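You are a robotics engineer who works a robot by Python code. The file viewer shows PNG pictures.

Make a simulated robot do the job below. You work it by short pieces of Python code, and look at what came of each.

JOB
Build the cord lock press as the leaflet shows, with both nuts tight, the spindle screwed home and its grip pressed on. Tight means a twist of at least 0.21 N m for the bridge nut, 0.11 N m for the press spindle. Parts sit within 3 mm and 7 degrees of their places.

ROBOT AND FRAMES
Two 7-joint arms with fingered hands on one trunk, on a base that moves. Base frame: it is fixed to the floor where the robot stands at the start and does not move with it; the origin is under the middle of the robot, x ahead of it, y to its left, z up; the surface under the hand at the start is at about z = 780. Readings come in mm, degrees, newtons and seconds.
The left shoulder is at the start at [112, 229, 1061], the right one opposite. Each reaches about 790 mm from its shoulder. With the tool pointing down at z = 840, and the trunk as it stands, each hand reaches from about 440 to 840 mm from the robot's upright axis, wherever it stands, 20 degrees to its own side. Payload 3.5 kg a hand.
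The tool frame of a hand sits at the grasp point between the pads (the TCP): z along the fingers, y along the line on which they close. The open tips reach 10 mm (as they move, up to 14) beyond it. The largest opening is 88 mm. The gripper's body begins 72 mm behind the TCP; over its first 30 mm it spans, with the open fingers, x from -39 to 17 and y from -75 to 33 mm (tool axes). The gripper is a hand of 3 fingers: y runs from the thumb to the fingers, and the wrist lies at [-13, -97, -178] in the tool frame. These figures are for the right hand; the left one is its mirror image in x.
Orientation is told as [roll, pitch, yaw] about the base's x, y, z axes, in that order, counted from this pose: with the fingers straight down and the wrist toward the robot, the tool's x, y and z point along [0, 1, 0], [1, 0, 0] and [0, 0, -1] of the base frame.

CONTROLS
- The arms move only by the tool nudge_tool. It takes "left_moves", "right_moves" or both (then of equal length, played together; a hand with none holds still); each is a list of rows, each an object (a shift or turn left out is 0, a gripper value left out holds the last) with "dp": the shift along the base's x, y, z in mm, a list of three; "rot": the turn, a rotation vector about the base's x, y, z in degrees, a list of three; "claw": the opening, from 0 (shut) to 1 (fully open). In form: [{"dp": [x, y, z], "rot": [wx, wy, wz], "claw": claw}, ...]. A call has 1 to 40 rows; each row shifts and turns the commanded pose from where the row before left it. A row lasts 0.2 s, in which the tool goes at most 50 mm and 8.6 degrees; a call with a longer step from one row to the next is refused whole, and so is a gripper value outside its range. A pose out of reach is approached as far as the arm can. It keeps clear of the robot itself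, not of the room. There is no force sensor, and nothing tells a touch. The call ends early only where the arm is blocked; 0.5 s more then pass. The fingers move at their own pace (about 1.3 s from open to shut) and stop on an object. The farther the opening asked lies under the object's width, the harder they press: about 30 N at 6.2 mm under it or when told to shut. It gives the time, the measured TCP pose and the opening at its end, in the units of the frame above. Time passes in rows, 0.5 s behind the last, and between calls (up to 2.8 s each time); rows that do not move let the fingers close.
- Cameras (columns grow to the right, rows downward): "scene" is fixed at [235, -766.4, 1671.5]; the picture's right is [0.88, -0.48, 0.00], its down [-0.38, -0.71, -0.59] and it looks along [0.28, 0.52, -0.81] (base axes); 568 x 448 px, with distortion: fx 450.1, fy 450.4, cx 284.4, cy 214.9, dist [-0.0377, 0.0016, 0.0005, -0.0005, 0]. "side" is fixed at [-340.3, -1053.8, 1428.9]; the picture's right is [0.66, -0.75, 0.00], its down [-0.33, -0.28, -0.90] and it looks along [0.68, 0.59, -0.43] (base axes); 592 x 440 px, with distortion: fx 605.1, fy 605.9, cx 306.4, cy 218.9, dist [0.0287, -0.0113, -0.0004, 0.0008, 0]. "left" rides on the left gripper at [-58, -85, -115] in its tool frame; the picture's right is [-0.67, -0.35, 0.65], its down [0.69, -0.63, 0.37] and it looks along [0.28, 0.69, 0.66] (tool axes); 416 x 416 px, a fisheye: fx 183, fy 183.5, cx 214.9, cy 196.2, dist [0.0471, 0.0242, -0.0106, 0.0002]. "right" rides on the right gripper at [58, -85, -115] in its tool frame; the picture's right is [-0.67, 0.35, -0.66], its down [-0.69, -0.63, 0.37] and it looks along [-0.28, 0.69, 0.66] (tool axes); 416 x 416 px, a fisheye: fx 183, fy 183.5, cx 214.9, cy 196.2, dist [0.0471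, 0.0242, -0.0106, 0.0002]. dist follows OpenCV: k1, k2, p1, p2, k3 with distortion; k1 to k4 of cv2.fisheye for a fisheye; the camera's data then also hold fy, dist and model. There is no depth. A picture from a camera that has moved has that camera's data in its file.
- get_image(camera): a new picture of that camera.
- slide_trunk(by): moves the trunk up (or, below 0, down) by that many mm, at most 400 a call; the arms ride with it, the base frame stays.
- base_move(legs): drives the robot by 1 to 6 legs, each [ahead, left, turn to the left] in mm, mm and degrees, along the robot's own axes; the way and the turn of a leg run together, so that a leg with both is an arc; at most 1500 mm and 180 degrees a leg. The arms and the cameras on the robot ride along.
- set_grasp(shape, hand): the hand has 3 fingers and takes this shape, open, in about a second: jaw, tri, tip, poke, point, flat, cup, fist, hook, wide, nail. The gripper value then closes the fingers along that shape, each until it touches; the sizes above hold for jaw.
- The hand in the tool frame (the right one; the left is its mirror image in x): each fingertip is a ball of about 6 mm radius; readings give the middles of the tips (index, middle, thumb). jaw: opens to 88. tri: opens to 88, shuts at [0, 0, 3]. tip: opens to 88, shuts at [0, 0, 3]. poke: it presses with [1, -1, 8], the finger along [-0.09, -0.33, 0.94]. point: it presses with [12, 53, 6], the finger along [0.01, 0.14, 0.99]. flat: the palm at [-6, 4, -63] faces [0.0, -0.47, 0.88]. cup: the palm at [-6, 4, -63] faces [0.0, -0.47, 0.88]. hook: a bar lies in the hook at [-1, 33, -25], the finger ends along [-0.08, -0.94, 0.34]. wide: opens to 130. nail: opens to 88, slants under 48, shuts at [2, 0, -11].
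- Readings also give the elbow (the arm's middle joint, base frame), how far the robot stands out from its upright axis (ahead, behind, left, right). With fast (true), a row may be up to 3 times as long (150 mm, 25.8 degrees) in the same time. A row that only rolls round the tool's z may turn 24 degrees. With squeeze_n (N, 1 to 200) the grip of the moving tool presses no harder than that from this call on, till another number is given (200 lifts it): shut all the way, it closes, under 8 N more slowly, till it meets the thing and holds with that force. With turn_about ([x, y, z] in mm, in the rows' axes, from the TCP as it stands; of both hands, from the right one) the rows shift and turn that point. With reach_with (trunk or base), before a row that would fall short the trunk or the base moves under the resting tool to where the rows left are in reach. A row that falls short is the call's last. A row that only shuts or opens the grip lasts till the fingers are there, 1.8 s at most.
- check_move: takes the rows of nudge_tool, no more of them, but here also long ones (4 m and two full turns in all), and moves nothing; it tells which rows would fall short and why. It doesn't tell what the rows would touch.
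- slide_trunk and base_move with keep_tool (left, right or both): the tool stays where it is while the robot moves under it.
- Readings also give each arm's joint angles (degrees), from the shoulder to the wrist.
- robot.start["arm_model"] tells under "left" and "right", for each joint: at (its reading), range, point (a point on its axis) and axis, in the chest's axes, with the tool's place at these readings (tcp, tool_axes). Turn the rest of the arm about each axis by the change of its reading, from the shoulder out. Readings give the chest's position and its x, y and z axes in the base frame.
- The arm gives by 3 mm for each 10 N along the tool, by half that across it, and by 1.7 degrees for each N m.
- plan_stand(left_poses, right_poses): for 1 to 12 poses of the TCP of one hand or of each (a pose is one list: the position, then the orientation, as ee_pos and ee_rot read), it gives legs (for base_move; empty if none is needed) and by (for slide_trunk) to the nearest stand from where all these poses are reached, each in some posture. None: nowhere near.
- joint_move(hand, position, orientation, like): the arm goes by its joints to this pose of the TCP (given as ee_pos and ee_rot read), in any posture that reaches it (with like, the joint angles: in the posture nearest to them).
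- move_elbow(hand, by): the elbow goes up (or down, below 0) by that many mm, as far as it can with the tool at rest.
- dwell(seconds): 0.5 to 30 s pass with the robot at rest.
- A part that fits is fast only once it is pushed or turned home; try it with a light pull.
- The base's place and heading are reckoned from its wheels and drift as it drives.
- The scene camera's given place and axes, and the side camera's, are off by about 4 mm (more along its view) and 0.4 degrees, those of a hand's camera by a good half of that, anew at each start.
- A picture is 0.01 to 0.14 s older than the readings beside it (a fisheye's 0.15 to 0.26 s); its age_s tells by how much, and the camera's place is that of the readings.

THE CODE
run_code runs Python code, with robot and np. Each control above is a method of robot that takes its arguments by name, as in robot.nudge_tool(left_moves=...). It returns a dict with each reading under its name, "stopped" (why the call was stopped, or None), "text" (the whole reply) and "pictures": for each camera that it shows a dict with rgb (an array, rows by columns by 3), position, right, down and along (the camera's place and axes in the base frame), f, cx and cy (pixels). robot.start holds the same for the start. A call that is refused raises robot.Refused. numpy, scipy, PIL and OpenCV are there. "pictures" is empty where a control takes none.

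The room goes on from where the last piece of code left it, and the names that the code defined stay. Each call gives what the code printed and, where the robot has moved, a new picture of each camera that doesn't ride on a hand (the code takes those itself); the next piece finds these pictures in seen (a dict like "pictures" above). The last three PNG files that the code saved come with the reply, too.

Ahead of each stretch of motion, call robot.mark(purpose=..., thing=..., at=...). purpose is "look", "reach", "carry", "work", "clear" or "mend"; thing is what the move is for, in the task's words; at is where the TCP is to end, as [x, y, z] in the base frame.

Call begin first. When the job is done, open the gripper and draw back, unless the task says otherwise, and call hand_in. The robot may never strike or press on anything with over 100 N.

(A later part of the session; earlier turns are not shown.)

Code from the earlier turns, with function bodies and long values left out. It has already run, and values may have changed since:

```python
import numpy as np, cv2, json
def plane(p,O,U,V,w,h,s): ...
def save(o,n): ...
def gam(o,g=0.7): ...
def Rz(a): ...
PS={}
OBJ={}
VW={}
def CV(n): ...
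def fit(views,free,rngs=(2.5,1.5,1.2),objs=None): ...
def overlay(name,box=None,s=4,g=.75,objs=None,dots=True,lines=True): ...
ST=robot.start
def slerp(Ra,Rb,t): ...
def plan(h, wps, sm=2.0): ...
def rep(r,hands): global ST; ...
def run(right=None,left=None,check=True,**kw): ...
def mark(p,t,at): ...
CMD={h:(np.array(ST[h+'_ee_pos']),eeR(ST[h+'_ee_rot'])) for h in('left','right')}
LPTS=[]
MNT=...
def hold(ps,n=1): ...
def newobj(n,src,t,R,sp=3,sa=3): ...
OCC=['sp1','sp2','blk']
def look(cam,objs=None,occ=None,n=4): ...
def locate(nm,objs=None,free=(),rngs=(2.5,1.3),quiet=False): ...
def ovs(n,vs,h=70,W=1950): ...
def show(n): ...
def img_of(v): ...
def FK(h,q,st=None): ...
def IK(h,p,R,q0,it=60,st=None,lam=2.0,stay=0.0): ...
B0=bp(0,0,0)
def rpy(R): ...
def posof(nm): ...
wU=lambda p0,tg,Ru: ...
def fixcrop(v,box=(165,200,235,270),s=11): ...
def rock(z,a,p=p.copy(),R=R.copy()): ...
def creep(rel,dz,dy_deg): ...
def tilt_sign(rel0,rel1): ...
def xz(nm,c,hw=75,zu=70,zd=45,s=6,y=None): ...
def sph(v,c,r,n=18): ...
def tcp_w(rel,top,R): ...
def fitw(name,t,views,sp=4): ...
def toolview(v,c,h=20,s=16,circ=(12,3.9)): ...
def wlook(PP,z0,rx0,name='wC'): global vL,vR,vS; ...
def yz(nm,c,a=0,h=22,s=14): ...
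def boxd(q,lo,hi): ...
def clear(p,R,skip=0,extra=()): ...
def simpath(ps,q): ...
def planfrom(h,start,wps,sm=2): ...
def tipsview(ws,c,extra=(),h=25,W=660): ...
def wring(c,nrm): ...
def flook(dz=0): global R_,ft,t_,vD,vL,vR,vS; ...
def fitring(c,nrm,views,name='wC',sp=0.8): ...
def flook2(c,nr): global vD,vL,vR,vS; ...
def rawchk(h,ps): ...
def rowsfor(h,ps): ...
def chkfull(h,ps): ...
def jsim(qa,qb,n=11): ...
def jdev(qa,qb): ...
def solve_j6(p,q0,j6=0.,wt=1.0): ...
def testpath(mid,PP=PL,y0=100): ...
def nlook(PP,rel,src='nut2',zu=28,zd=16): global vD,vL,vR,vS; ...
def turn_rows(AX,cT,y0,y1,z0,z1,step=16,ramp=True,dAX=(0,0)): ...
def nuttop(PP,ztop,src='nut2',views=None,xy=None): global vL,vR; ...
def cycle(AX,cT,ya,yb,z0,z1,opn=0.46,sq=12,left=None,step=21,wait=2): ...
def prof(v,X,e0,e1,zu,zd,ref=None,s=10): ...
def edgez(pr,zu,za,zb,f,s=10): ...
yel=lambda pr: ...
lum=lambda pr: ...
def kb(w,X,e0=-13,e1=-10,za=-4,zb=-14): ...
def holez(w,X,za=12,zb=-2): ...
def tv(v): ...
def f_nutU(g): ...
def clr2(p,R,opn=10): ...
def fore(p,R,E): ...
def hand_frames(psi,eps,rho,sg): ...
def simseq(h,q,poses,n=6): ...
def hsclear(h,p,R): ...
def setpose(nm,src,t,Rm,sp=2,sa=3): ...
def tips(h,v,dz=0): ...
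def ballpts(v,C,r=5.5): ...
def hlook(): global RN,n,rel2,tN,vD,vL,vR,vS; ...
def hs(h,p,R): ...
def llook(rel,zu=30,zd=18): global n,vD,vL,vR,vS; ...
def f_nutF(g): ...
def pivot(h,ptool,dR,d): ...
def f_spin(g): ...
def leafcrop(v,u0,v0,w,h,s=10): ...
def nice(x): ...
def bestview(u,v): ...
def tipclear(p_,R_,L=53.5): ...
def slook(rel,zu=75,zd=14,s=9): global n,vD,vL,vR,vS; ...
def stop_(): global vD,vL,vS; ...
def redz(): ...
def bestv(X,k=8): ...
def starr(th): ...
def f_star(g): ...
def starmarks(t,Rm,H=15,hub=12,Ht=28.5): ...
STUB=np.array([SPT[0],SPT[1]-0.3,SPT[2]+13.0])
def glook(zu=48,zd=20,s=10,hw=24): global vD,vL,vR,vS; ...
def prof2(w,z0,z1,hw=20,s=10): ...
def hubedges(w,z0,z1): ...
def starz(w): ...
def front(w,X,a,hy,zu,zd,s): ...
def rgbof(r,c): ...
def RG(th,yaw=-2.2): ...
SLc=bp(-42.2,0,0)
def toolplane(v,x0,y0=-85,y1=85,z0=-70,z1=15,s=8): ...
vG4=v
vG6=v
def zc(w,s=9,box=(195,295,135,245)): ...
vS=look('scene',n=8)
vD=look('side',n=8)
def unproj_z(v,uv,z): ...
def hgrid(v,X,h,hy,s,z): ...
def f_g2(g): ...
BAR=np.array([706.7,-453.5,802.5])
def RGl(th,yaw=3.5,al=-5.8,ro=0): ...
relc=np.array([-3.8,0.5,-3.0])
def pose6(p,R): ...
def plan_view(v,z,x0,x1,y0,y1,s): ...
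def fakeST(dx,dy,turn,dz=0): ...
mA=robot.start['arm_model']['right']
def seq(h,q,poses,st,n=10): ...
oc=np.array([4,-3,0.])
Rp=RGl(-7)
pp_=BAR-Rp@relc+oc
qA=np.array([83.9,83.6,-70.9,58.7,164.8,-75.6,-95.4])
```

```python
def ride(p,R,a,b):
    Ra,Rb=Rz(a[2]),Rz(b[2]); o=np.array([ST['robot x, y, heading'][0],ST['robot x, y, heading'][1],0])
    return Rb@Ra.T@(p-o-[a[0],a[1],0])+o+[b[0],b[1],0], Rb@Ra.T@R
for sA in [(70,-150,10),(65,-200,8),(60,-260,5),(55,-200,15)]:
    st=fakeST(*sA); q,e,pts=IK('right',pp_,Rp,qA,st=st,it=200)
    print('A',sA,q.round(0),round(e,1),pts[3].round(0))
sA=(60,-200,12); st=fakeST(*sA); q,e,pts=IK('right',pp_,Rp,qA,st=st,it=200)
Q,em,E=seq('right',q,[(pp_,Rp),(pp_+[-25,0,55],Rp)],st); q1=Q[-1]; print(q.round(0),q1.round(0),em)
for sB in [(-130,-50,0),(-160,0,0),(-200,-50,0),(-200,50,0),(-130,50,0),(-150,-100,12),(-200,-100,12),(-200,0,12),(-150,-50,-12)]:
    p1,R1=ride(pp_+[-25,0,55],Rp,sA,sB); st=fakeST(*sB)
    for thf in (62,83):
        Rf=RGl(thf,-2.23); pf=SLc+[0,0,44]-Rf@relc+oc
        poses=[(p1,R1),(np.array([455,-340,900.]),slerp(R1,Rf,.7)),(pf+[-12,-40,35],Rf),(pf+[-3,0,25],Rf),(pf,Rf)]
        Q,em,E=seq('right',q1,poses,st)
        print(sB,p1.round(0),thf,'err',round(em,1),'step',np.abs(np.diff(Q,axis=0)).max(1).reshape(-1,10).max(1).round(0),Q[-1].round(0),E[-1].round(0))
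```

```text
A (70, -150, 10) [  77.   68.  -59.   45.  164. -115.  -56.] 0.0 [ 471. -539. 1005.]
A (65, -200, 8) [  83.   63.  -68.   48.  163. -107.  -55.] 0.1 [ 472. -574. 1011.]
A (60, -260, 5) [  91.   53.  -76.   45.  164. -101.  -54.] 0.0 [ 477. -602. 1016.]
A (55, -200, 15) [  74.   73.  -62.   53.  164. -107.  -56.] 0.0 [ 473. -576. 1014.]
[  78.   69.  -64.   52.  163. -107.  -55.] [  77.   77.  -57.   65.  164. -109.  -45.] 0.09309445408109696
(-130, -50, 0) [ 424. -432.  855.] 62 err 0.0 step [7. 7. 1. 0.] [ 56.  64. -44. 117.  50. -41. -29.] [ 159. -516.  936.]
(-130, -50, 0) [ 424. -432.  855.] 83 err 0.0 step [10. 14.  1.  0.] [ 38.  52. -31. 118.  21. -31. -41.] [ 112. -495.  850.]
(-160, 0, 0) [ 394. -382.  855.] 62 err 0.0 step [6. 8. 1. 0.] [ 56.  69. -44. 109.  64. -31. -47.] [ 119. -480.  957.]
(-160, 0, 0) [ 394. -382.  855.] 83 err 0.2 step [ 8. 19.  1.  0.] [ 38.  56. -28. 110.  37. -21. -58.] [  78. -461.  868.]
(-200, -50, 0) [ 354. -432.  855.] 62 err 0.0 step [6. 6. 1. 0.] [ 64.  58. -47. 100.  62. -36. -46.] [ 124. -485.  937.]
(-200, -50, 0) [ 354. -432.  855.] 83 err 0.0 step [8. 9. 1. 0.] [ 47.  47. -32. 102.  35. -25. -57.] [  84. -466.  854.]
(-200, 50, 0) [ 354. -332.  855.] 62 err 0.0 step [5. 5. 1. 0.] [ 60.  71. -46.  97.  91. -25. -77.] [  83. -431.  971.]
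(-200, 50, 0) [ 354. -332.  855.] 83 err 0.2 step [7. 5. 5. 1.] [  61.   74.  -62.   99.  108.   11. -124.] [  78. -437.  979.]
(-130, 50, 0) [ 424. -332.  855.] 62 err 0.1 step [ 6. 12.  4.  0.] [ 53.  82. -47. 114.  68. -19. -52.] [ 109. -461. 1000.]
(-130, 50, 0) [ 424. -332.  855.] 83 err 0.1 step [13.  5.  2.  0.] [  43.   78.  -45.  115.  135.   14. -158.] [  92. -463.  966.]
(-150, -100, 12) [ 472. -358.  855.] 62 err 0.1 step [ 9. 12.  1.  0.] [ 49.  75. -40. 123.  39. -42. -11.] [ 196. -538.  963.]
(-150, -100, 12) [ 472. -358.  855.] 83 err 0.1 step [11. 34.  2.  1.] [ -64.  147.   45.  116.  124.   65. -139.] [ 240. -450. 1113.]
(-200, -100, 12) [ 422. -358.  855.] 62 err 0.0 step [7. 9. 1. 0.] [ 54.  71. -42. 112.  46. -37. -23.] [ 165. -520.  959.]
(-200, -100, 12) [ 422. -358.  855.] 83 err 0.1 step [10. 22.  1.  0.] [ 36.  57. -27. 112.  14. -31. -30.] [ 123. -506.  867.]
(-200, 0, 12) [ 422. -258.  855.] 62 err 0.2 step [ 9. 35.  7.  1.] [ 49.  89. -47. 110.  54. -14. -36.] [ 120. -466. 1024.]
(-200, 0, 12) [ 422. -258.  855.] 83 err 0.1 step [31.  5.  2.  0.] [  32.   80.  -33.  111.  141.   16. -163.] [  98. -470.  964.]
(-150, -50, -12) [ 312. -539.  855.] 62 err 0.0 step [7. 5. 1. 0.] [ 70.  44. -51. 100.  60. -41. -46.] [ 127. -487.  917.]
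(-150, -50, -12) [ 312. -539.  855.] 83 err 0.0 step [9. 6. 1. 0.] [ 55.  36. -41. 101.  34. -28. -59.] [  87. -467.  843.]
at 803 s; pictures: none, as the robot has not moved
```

```python
sA=(60,-200,12); stA=fakeST(*sA)
q0=np.array(ST['right_joint angles']); pc,Rc=CMD['right']
for tgt in ([452,-365,935],[460,-365,960],[480,-380,960],[452,-365,900]):
    pa=np.array(tgt,float)
    Q,em,E=seq('right',q0,[(pc,Rc),(pc+[-14,-40,12],Rc),(pc+[-18,-110,30],Rc),(pa,Rc)],ST); qa=Q[-1]
    p1,R1=ride(pa,Rc,(0,0,0),sA)
    pre=pp_+[-35,0,90]; qb,e,_=IK('right',pre,Rp,np.array([77,77,-57,65,160,-109,-45.]),st=stA,it=100)
    print(tgt,'err',round(em,1),qa.round(0),'->',qb.round(0),'ridden',p1.round(0))
    out=[]
    for t in np.linspace(0,1,11):
        p,R,pts,ax=FK('right',qa+(qb-qa)*t,stA); out.append((p.round(0).tolist(),round(hsclear('right',p,R))))
    print(out)
pl,Rl=CMD['left']
for t in np.linspace(0,1,6):
    p,R=ride(pl,Rl,(0,0,0),np.array(sA)*t); C,rr=hs('left',p,R)
    print(p.round(0),round(hsclear('left',p,R)),round(min(np.linalg.norm(c-STUB)-r_-33 for c,r_ in zip(C,rr))))
```

```text
[452, -365, 935] err 0.2 [-14.  91.  42. 116. 143. -73. -65.] -> [  74.   78.  -46.   68.  164. -116.  -36.] ridden [ 579. -463.  935.]
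[([578.0, -463.0, 935.0], 129), ([589.0, -472.0, 925.0], 119), ([599.0, -478.0, 914.0], 109), ([608.0, -480.0, 903.0], 98), ([617.0, -479.0, 893.0], 88), ([626.0, -476.0, 885.0], 80), ([635.0, -471.0, 879.0], 74), ([644.0, -466.0, 876.0], 71), ([653.0, -462.0, 877.0], 72), ([662.0, -459.0, 881.0], 74), ([672.0, -458.0, 890.0], 69)]
[460, -365, 960] err 0.2 [-12.  94.  43. 113. 147. -75. -64.] -> [  74.   78.  -46.   68.  164. -116.  -36.] ridden [ 586. -461.  960.]
[([586.0, -461.0, 960.0], 142), ([596.0, -473.0, 949.0], 144), ([605.0, -481.0, 937.0], 132), ([614.0, -485.0, 924.0], 120), ([622.0, -485.0, 912.0], 107), ([630.0, -482.0, 901.0], 96), ([639.0, -477.0, 892.0], 87), ([647.0, -472.0, 886.0], 81), ([655.0, -466.0, 883.0], 79), ([663.0, -461.0, 885.0], 75), ([672.0, -458.0, 890.0], 69)]
[480, -380, 960] err 0.2 [ -9.  98.  37. 107. 150. -74. -69.] -> [  74.   78.  -46.   68.  164. -116.  -36.] ridden [ 609. -471.  960.]
[([609.0, -471.0, 960.0], 153), ([615.0, -485.0, 950.0], 145), ([621.0, -494.0, 938.0], 133), ([627.0, -499.0, 926.0], 121), ([633.0, -499.0, 914.0], 109), ([639.0, -495.0, 903.0], 98), ([645.0, -489.0, 894.0], 89), ([651.0, -481.0, 888.0], 83), ([658.0, -472.0, 885.0], 80), ([665.0, -464.0, 885.0], 75), ([672.0, -458.0, 890.0], 69)]
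[452, -365, 900] err 0.2 [-15.  90.  36. 117. 139. -67. -70.] -> [  74.   78.  -46.   68.  164. -116.  -36.] ridden [ 579. -463.  900.]
[([578.0, -463.0, 900.0], 94), ([589.0, -471.0, 891.0], 86), ([598.0, -476.0, 883.0], 78), ([607.0, -477.0, 875.0], 70), ([616.0, -476.0, 869.0], 64), ([625.0, -472.0, 864.0], 59), ([634.0, -468.0, 862.0], 58), ([643.0, -464.0, 864.0], 59), ([653.0, -460.0, 868.0], 64), ([662.0, -458.0, 877.0], 72), ([672.0, -458.0, 890.0], 69)]
[564. -10. 925.] 65 113
[576. -26. 925.] 65 106
[587. -43. 925.] 68 102
[597. -59. 925.] 64 99
[606. -75. 925.] 57 98
[614. -92. 925.] 53 82
at 803 s; pictures: none, as the robot has not moved
```

```python
import io, contextlib
pc,Rc=CMD['right']
mark('mend','guard',pp_.round(0).tolist())
ps=hold(plan('right',[(pc+[-14,-40,12],None,14,0.88),(pc+[-18,-110,32],None,22),(np.array([455,-365,935.]),None,22)],sm=1.5),1)
print(len(ps),[round(hsclear('right',p,R)) for p,R,c in ps])
r=run(right=ps); print(ST['right_joint angles'],ST['robot x, y, heading'])
BASE0=np.array(ST['robot x, y, heading'])
```

```text
13 [15, 19, 22, 25, 27, 27, 29, 34, 36, 44, 55, 60, 60]
t 805.8 right [449.7, -362.7, 935.7] [-31.8, 3.1, 92.9] err [-5.3  2.3  0.7] [-0.18  0.21  0.33] w 114.1 [[4.1, 63.0, -6.2], [-9.1, 62.7, -4.8], [1.6, -64.5, -6.2]]
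[-12.6, 90.1, 42.0, 116.7, 143.0, -74.6, -63.2] [-2.1, 2.6, -0.4]
at 806 s; pictures: scene, side
```

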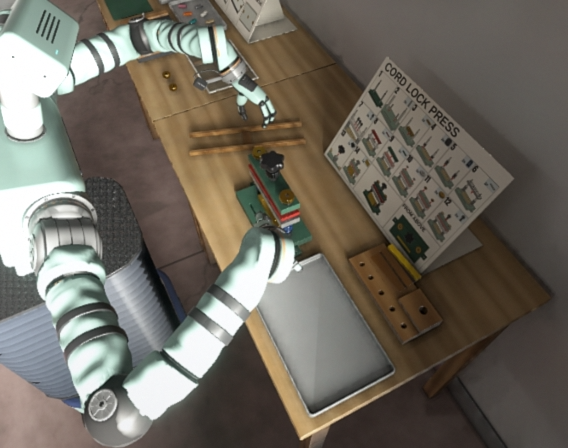

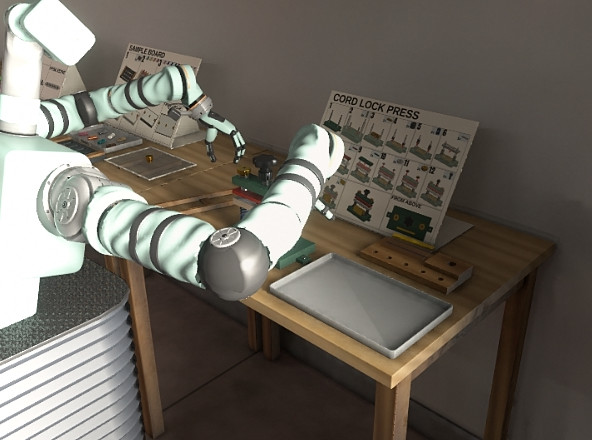

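```python
def afterbase(r):
    global BASE0
    b=np.array(r['robot x, y, heading'])
    dR=Rz(b[2]-BASE0[2])
    for h in ('left','right'):
        p,R=CMD[h]; CMD[h]=(dR@(p-[BASE0[0],BASE0[1],0])+[b[0],b[1],0],dR@R)
    BASE0=b; rep(r,['left','right']); print(b,r['stopped'])
r=robot.base_move(legs=[[45,-205,12]])
afterbase(r); print(r['text'][:1500])
```

```text
t 807.9 left [617.4, -88.6, 926.3] [0.2, 0.2, -38.0] err [-2.21  0.17  1.3 ] [ 0.28  0.04 -0.5 ] w 39.9 [[-7.1, 26.0, 4.1], [6.8, 26.2, 3.1], [-0.7, -27.2, 2.5]]
t 807.9 right [581.7, -456.5, 934.1] [-31.8, 2.9, 105.1] err [-8.33  2.45 -0.9 ] [-0.03  0.21  0.03] w 114.1 [[4.1, 63.0, -6.2], [-9.1, 62.7, -4.8], [1.6, -64.5, -6.2]]
[  64.2 -199.    12.1] None
t: 807.9
left_ee_pos: [617.4, -88.6, 926.3]
left_ee_rot: [0.2, 0.2, -38.0]
left_grip_width: 39.9
left_shape: tri
left_fingertips: [[-7.1, 26.0, 4.1], [6.8, 26.2, 3.1], [-0.7, -27.2, 2.5]]
left_joint angles: [92.8, 42.5, -51.0, 99.1, 98.2, -88.6, 49.8]
left_elbow: [391.8, 207.7, 1018.8]
right_ee_pos: [581.7, -456.5, 934.1]
right_ee_rot: [-31.8, 2.9, 105.1]
right_grip_width: 114.1
right_shape: wide
right_fingertips: [[4.1, 63.0, -6.2], [-9.1, 62.7, -4.8], [1.6, -64.5, -6.2]]
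right_joint angles: [-12.6, 90.3, 41.8, 116.7, 142.9, -74.4, -63.3]
right_elbow: [276.4, -708.7, 1044.8]
trunk travel left (down, up): [-123.0, 332.0]
robot x, y, heading: [64.2, -199.0, 12.1]
stands out: [610.0, 256.0, 394.0, 607.0]
chest position: [123.7, -187.4, 1035.7]
chest axes: [[0.9358, 0.2019, -0.2891], [-0.2102, 0.9777, 0.0024], [0.2832, 0.0585, 0.9573]]
at 808 s; pictures: scene, side
```

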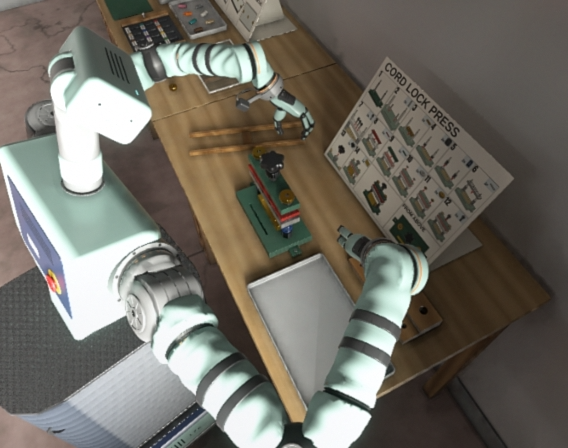

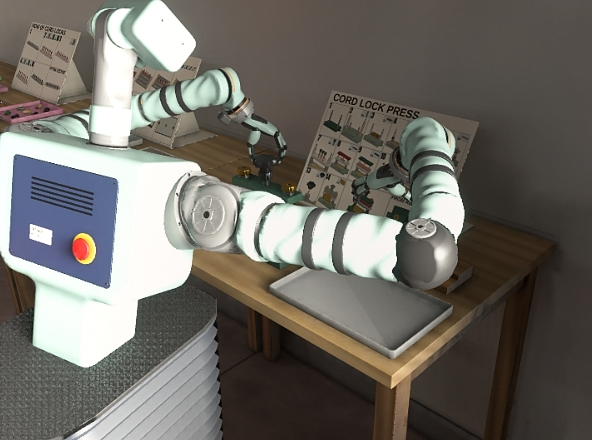

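```python
ODO=[np.eye(3),np.zeros(3)]
look0=look
def look(cam,objs=None,occ=None,n=4):
    nm=look0(cam,objs,occ,n); v=VW[nm]
    if cam in MNT:
        R_,t_=ODO; p,R=v['tcp']; v['tcp']=(R_@p+t_,R_@R); pic=dict(v['pic'])
        pic['position']=R_@pic['position']+t_
        for k in ('right','down','along'): pic[k]=R_@pic[k]
        v['pic']=pic; st=dict(v['st']); st[cam+'_ee_pos']=(R_@np.array(st[cam+'_ee_pos'])+t_).tolist(); v['st']=st
    return nm
def wideloc(cam,occ=None,sig=(5,5,1.5,.25,.25,.8),rngs=(5,3.5,2.2,1.3)):
    w=look(cam,objs=['base','brP'],occ=occ)
    for i in range(6): PS['%s.%d'%(w,i)]=sig[i]
    locate(w,rngs=rngs); return w
wl=wideloc('left',occ=OCC+['spT','stO']); wr=wideloc('right',occ=[])
print([ (p[0],len(p[3])) for p in LPTS if p[0] in (wl,wr)])
save(np.hstack([cv2.resize(overlay(w,None,2,objs=['base','brP']),(950,950)) for w in (wl,wr)]),'a.png')
```

```text
{'left667': (119, 0.15)}
left667 res [ 0.96 -0.3   1.76 -0.23 -0.01  0.06] true [618.03 -89.2  928.13] off [-1.57 -0.43  3.13] [ 0.04  0.06 -0.45]
{'right668': (251, 0.25)}
right668 res [ 3.32 -0.09  2.4   0.02 -0.36  0.16] true [ 585.36 -457.53  936.8 ] off [-4.66  1.42  1.8 ] [-0.07 -0.09  0.25]
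[('left667', 19), ('right668', 7)]
at 808 s; pictures: a.png
```

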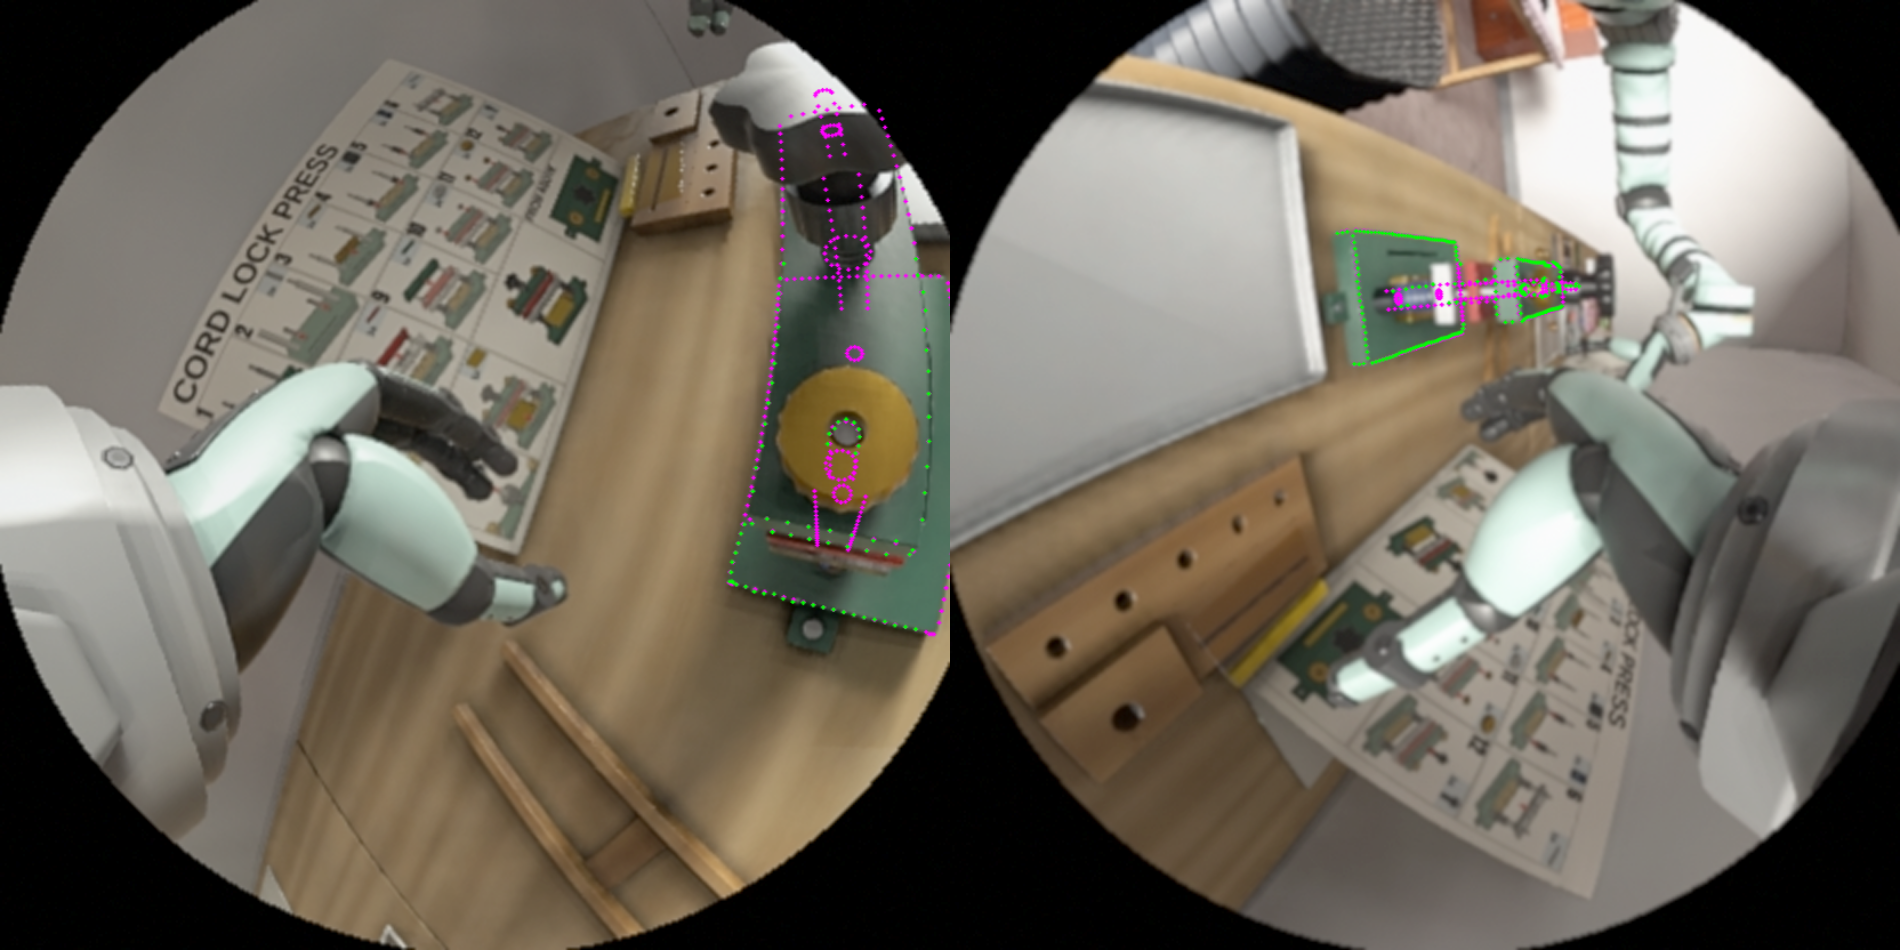

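```python
ODO[0]=Rz(0.15); ODO[1]=B0+[1.2,-0.6,0.8]-ODO[0]@B0
look1=look
def look(cam,objs=None,occ=None,n=4):
    nm=look1(cam,objs,occ,n)
    if cam in MNT:
        for i in range(6): PS['%s.%d'%(nm,i)]=(1.1,1.1,1.0,.15,.15,.18)[i]
    return nm
def f_g3(g): return [('box',-6,6,-49.7,49.7,-5.1,5.1,dict(n=(2,24,2)))]
OBJ['gl']=(f_g3,'S_gd'); newobj('gl','gl',BAR,Rz(3.5),1.5,1.0); PS['gl.ry']=0
for w in (wl,wr): VW[w]['objs']=['base','brP','gl']
vs=[vS,wl,wr]
fit(vs,['gl'],(1.5,1.2,1.0),['gl']); show('gl')
save(ovs('gl',[vS,wl,wr],h=70),'a.png')
X=np.array([680,-460,801.])
save(np.vstack([hgrid(wr,X,55,90,8,803),hgrid(wl,X,55,90,8,803)]),'b.png')
pc,Rc=CMD['right']; q0=np.array(ST['right_joint angles'])
oc=np.array([4.7,-1.5,-1.5]); pp_=BAR-Rp@relc+oc
Q,em,E=seq('right',q0,[(pc,Rc),(pp_+[-25,0,60],Rp),(pp_,Rp)],ST); print(em,Q[::4].round(0))
print(chkfull('right',[[pp_+[-25,0,60],Rp,None],[pp_,Rp,None]])[:400])
```

```text
{'scene665': (55, 0.31), 'left667': (57, 0.32), 'right668': (58, 0.26)}
gl {'x': 706.14, 'y': -454.19, 'z': 802.7, 'a': 4.31, 'rx': 2.18, 'ry': 0.0}
41.27768675025061 [[-13.  90.  42. 117. 143. -74. -63.]
 [-60. 116.  70.  94. 164. -70. -76.]
 [-66. 128.  71.  81. 164. -77. -64.]
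 [-66. 134.  67.  76. 164. -76. -61.]
 [-66. 137.  63.  75. 164. -72. -65.]
 [-66. 139.  59.  74. 164. -67. -68.]]
every row is in reach
right fingertips at the last pose, as now bent (base frame): [[684.0, -393.0, 806.0], [698.0, -391.0, 803.0], [709.0, -518.0, 804.0]]
at 808 s; pictures: scene, side, a.png, b.png
```

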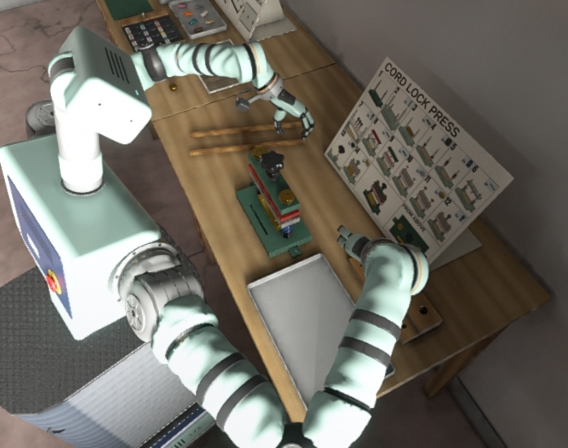

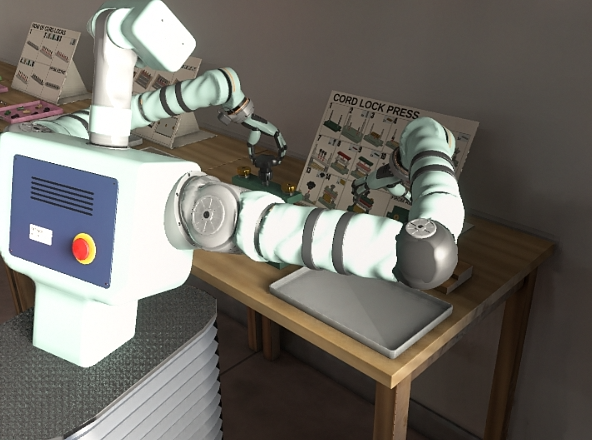

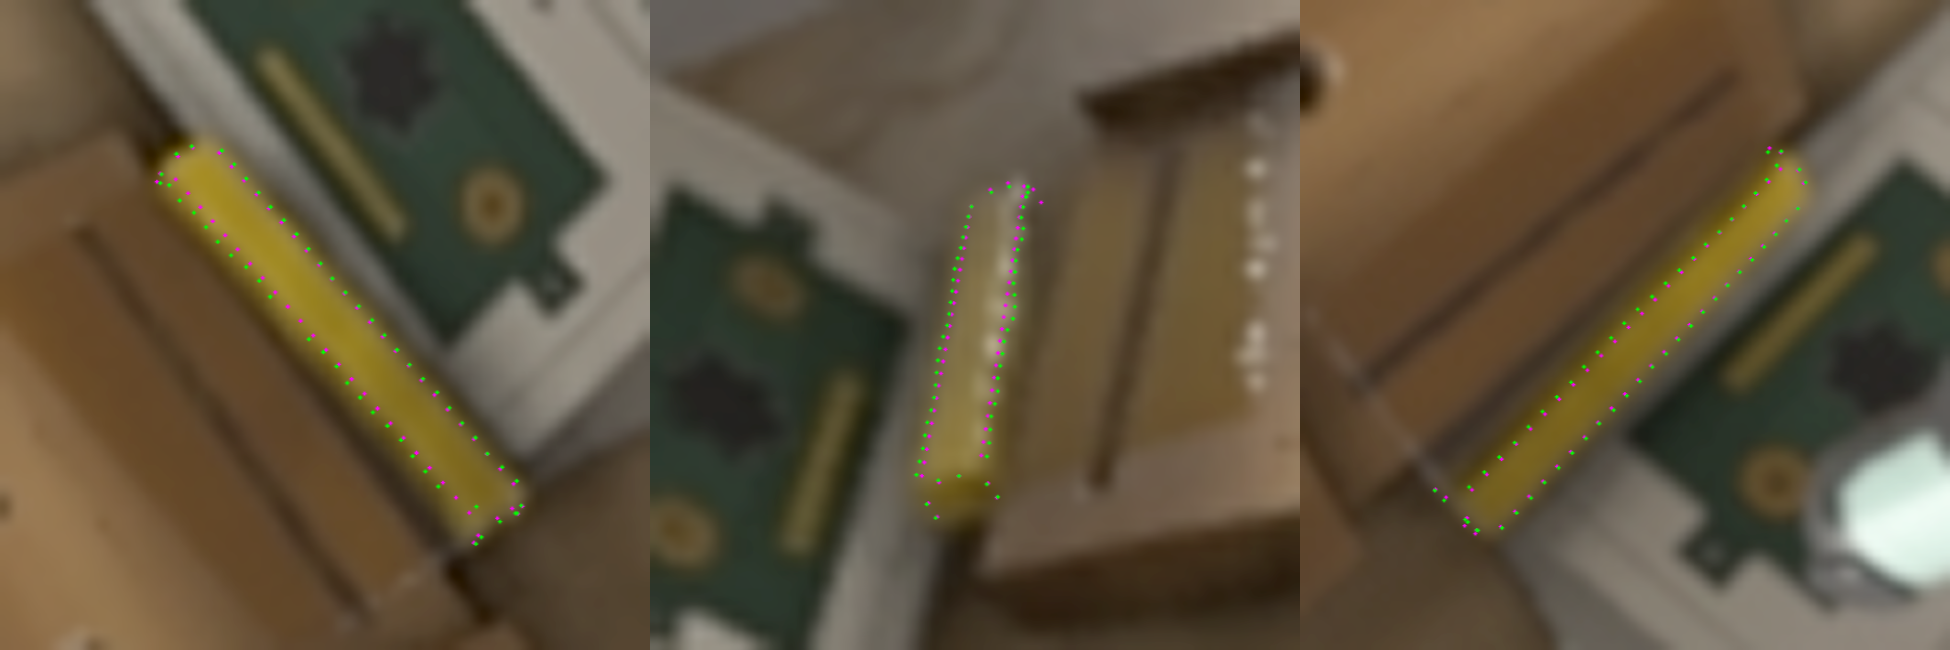

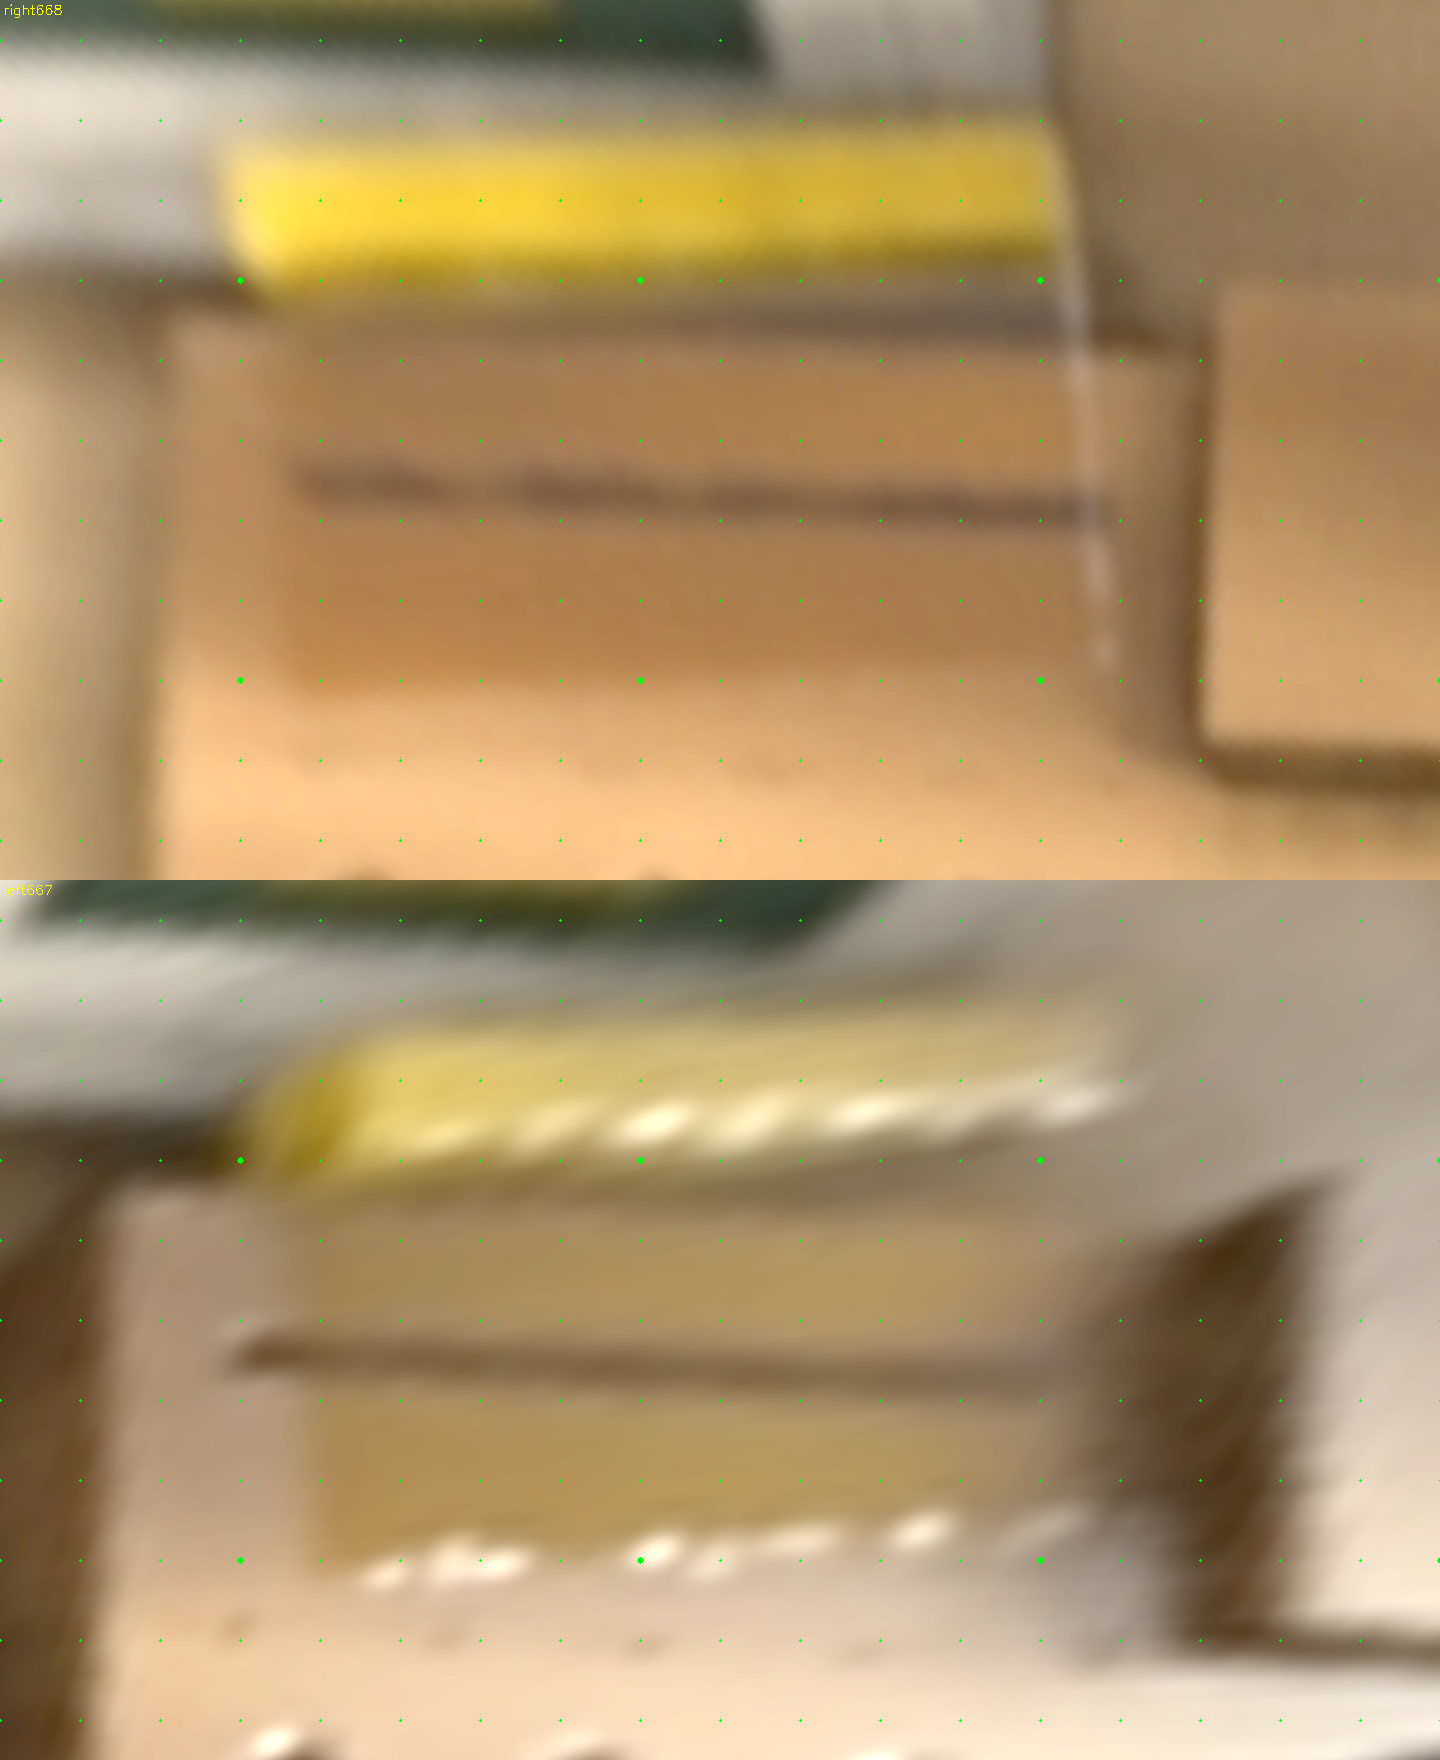

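```python
Rp=RGl(-6,yaw=4.2); BAR=np.array([706.2,-454.1,803.2])
pre=BAR-Rp@relc+[-18,0,62]
q0=np.array(ST['right_joint angles'])
qb,e,_=IK('right',pre,Rp,np.array([77,77,-57,65,158,-109,-45.]),st=ST,it=100); print(qb.round(0),e)
out=[]
for t in np.linspace(0,1,11):
    p,R,pts,ax=FK('right',q0+(qb-q0)*t,ST); out.append((p.round(0).tolist(),round(hsclear('right',p,R))))
print(out)
mark('reach','guard',(BAR-Rp@relc).round(0).tolist())
prr=pre-[2,-1,1.5]
r=robot.joint_move(hand='right',position=[float(x) for x in prr],orientation=[float(x) for x in rpy(Rp)],like=[float(x) for x in qb])
CMD['right']=(prr.copy(),Rp.copy()); rep(r,['right']); print(ST['right_joint angles'],ST['right_elbow'])
```

```text
[  76.   78.  -55.   67.  164. -109.  -45.] 0.0005573896352188967
[([578.0, -457.0, 938.0], 130), ([591.0, -465.0, 924.0], 119), ([602.0, -470.0, 909.0], 105), ([613.0, -471.0, 895.0], 90), ([624.0, -469.0, 882.0], 77), ([634.0, -465.0, 870.0], 65), ([644.0, -460.0, 861.0], 56), ([653.0, -456.0, 855.0], 50), ([663.0, -453.0, 853.0], 48), ([674.0, -453.0, 855.0], 50), ([684.0, -455.0, 863.0], 45)]
t 810.3 right [682.9, -454.6, 861.8] [6.1, -0.6, 99.9] err [ 0.65 -0.33  0.69] [-0.03  0.13 -0.07] w 114.1 [[4.1, 63.0, -6.2], [-9.1, 62.7, -4.8], [1.6, -64.5, -6.2]]
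[74.1, 79.0, -51.7, 69.0, 162.7, -109.5, -42.9] [445.4, -614.6, 1032.9]
at 810 s; pictures: scene, side
```

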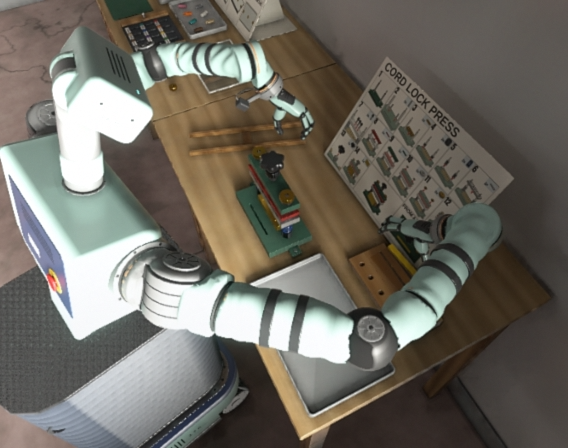

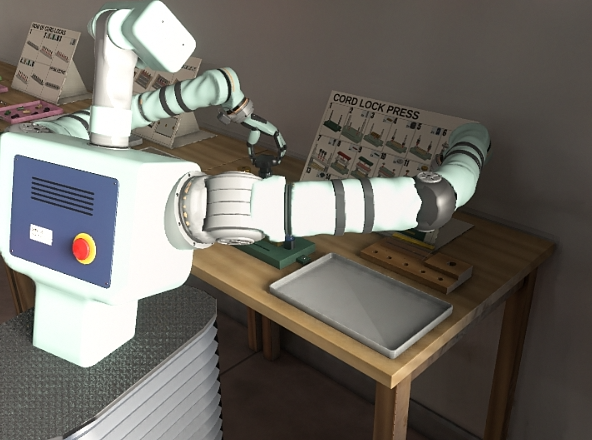

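```python
v=look('right',objs=['base','brP','gl'],occ=[]); locate(v,objs=['base','brP']); vH0=v
w=look('left',objs=['base','brP','gl'],occ=OCC+['spT','stO']); locate(w,objs=['base','brP'])
fit([vS,w,wr,v],['gl'],(1.5,1.2,1.0),['gl']); show('gl')
save(ovs('gl',[v,w],h=70,W=1800),'a.png')
save(np.vstack([hgrid(v,X,55,90,8,803)]),'b.png')
save(cv2.resize(overlay(v,None,3,objs=['base','brP']),(1100,1100)),'c.png')
```

```text
{'right669': (288, 0.31)}
right669 res [-2.14  0.05 -1.92  0.36  0.22 -0.05] true [ 682.44 -454.52  860.12] off [ 0.19 -0.25 -0.99] [0.4  0.4  0.12]
{'left670': (100, 0.19)}
left670 res [ 0.49 -1.3  -1.6  -0.05 -0.07 -0.44] true [619.15 -89.1  926.  ] off [-0.46 -0.32  1.  ] [ 0.01 -0.01 -0.75]
{'scene665': (54, 0.3), 'left670': (50, 0.37), 'right668': (58, 0.27), 'right669': (25, 0.42)}
gl {'x': 706.19, 'y': -453.88, 'z': 802.69, 'a': 4.18, 'rx': 2.05, 'ry': 0.0}
at 810 s; pictures: a.png, b.png, c.png
```

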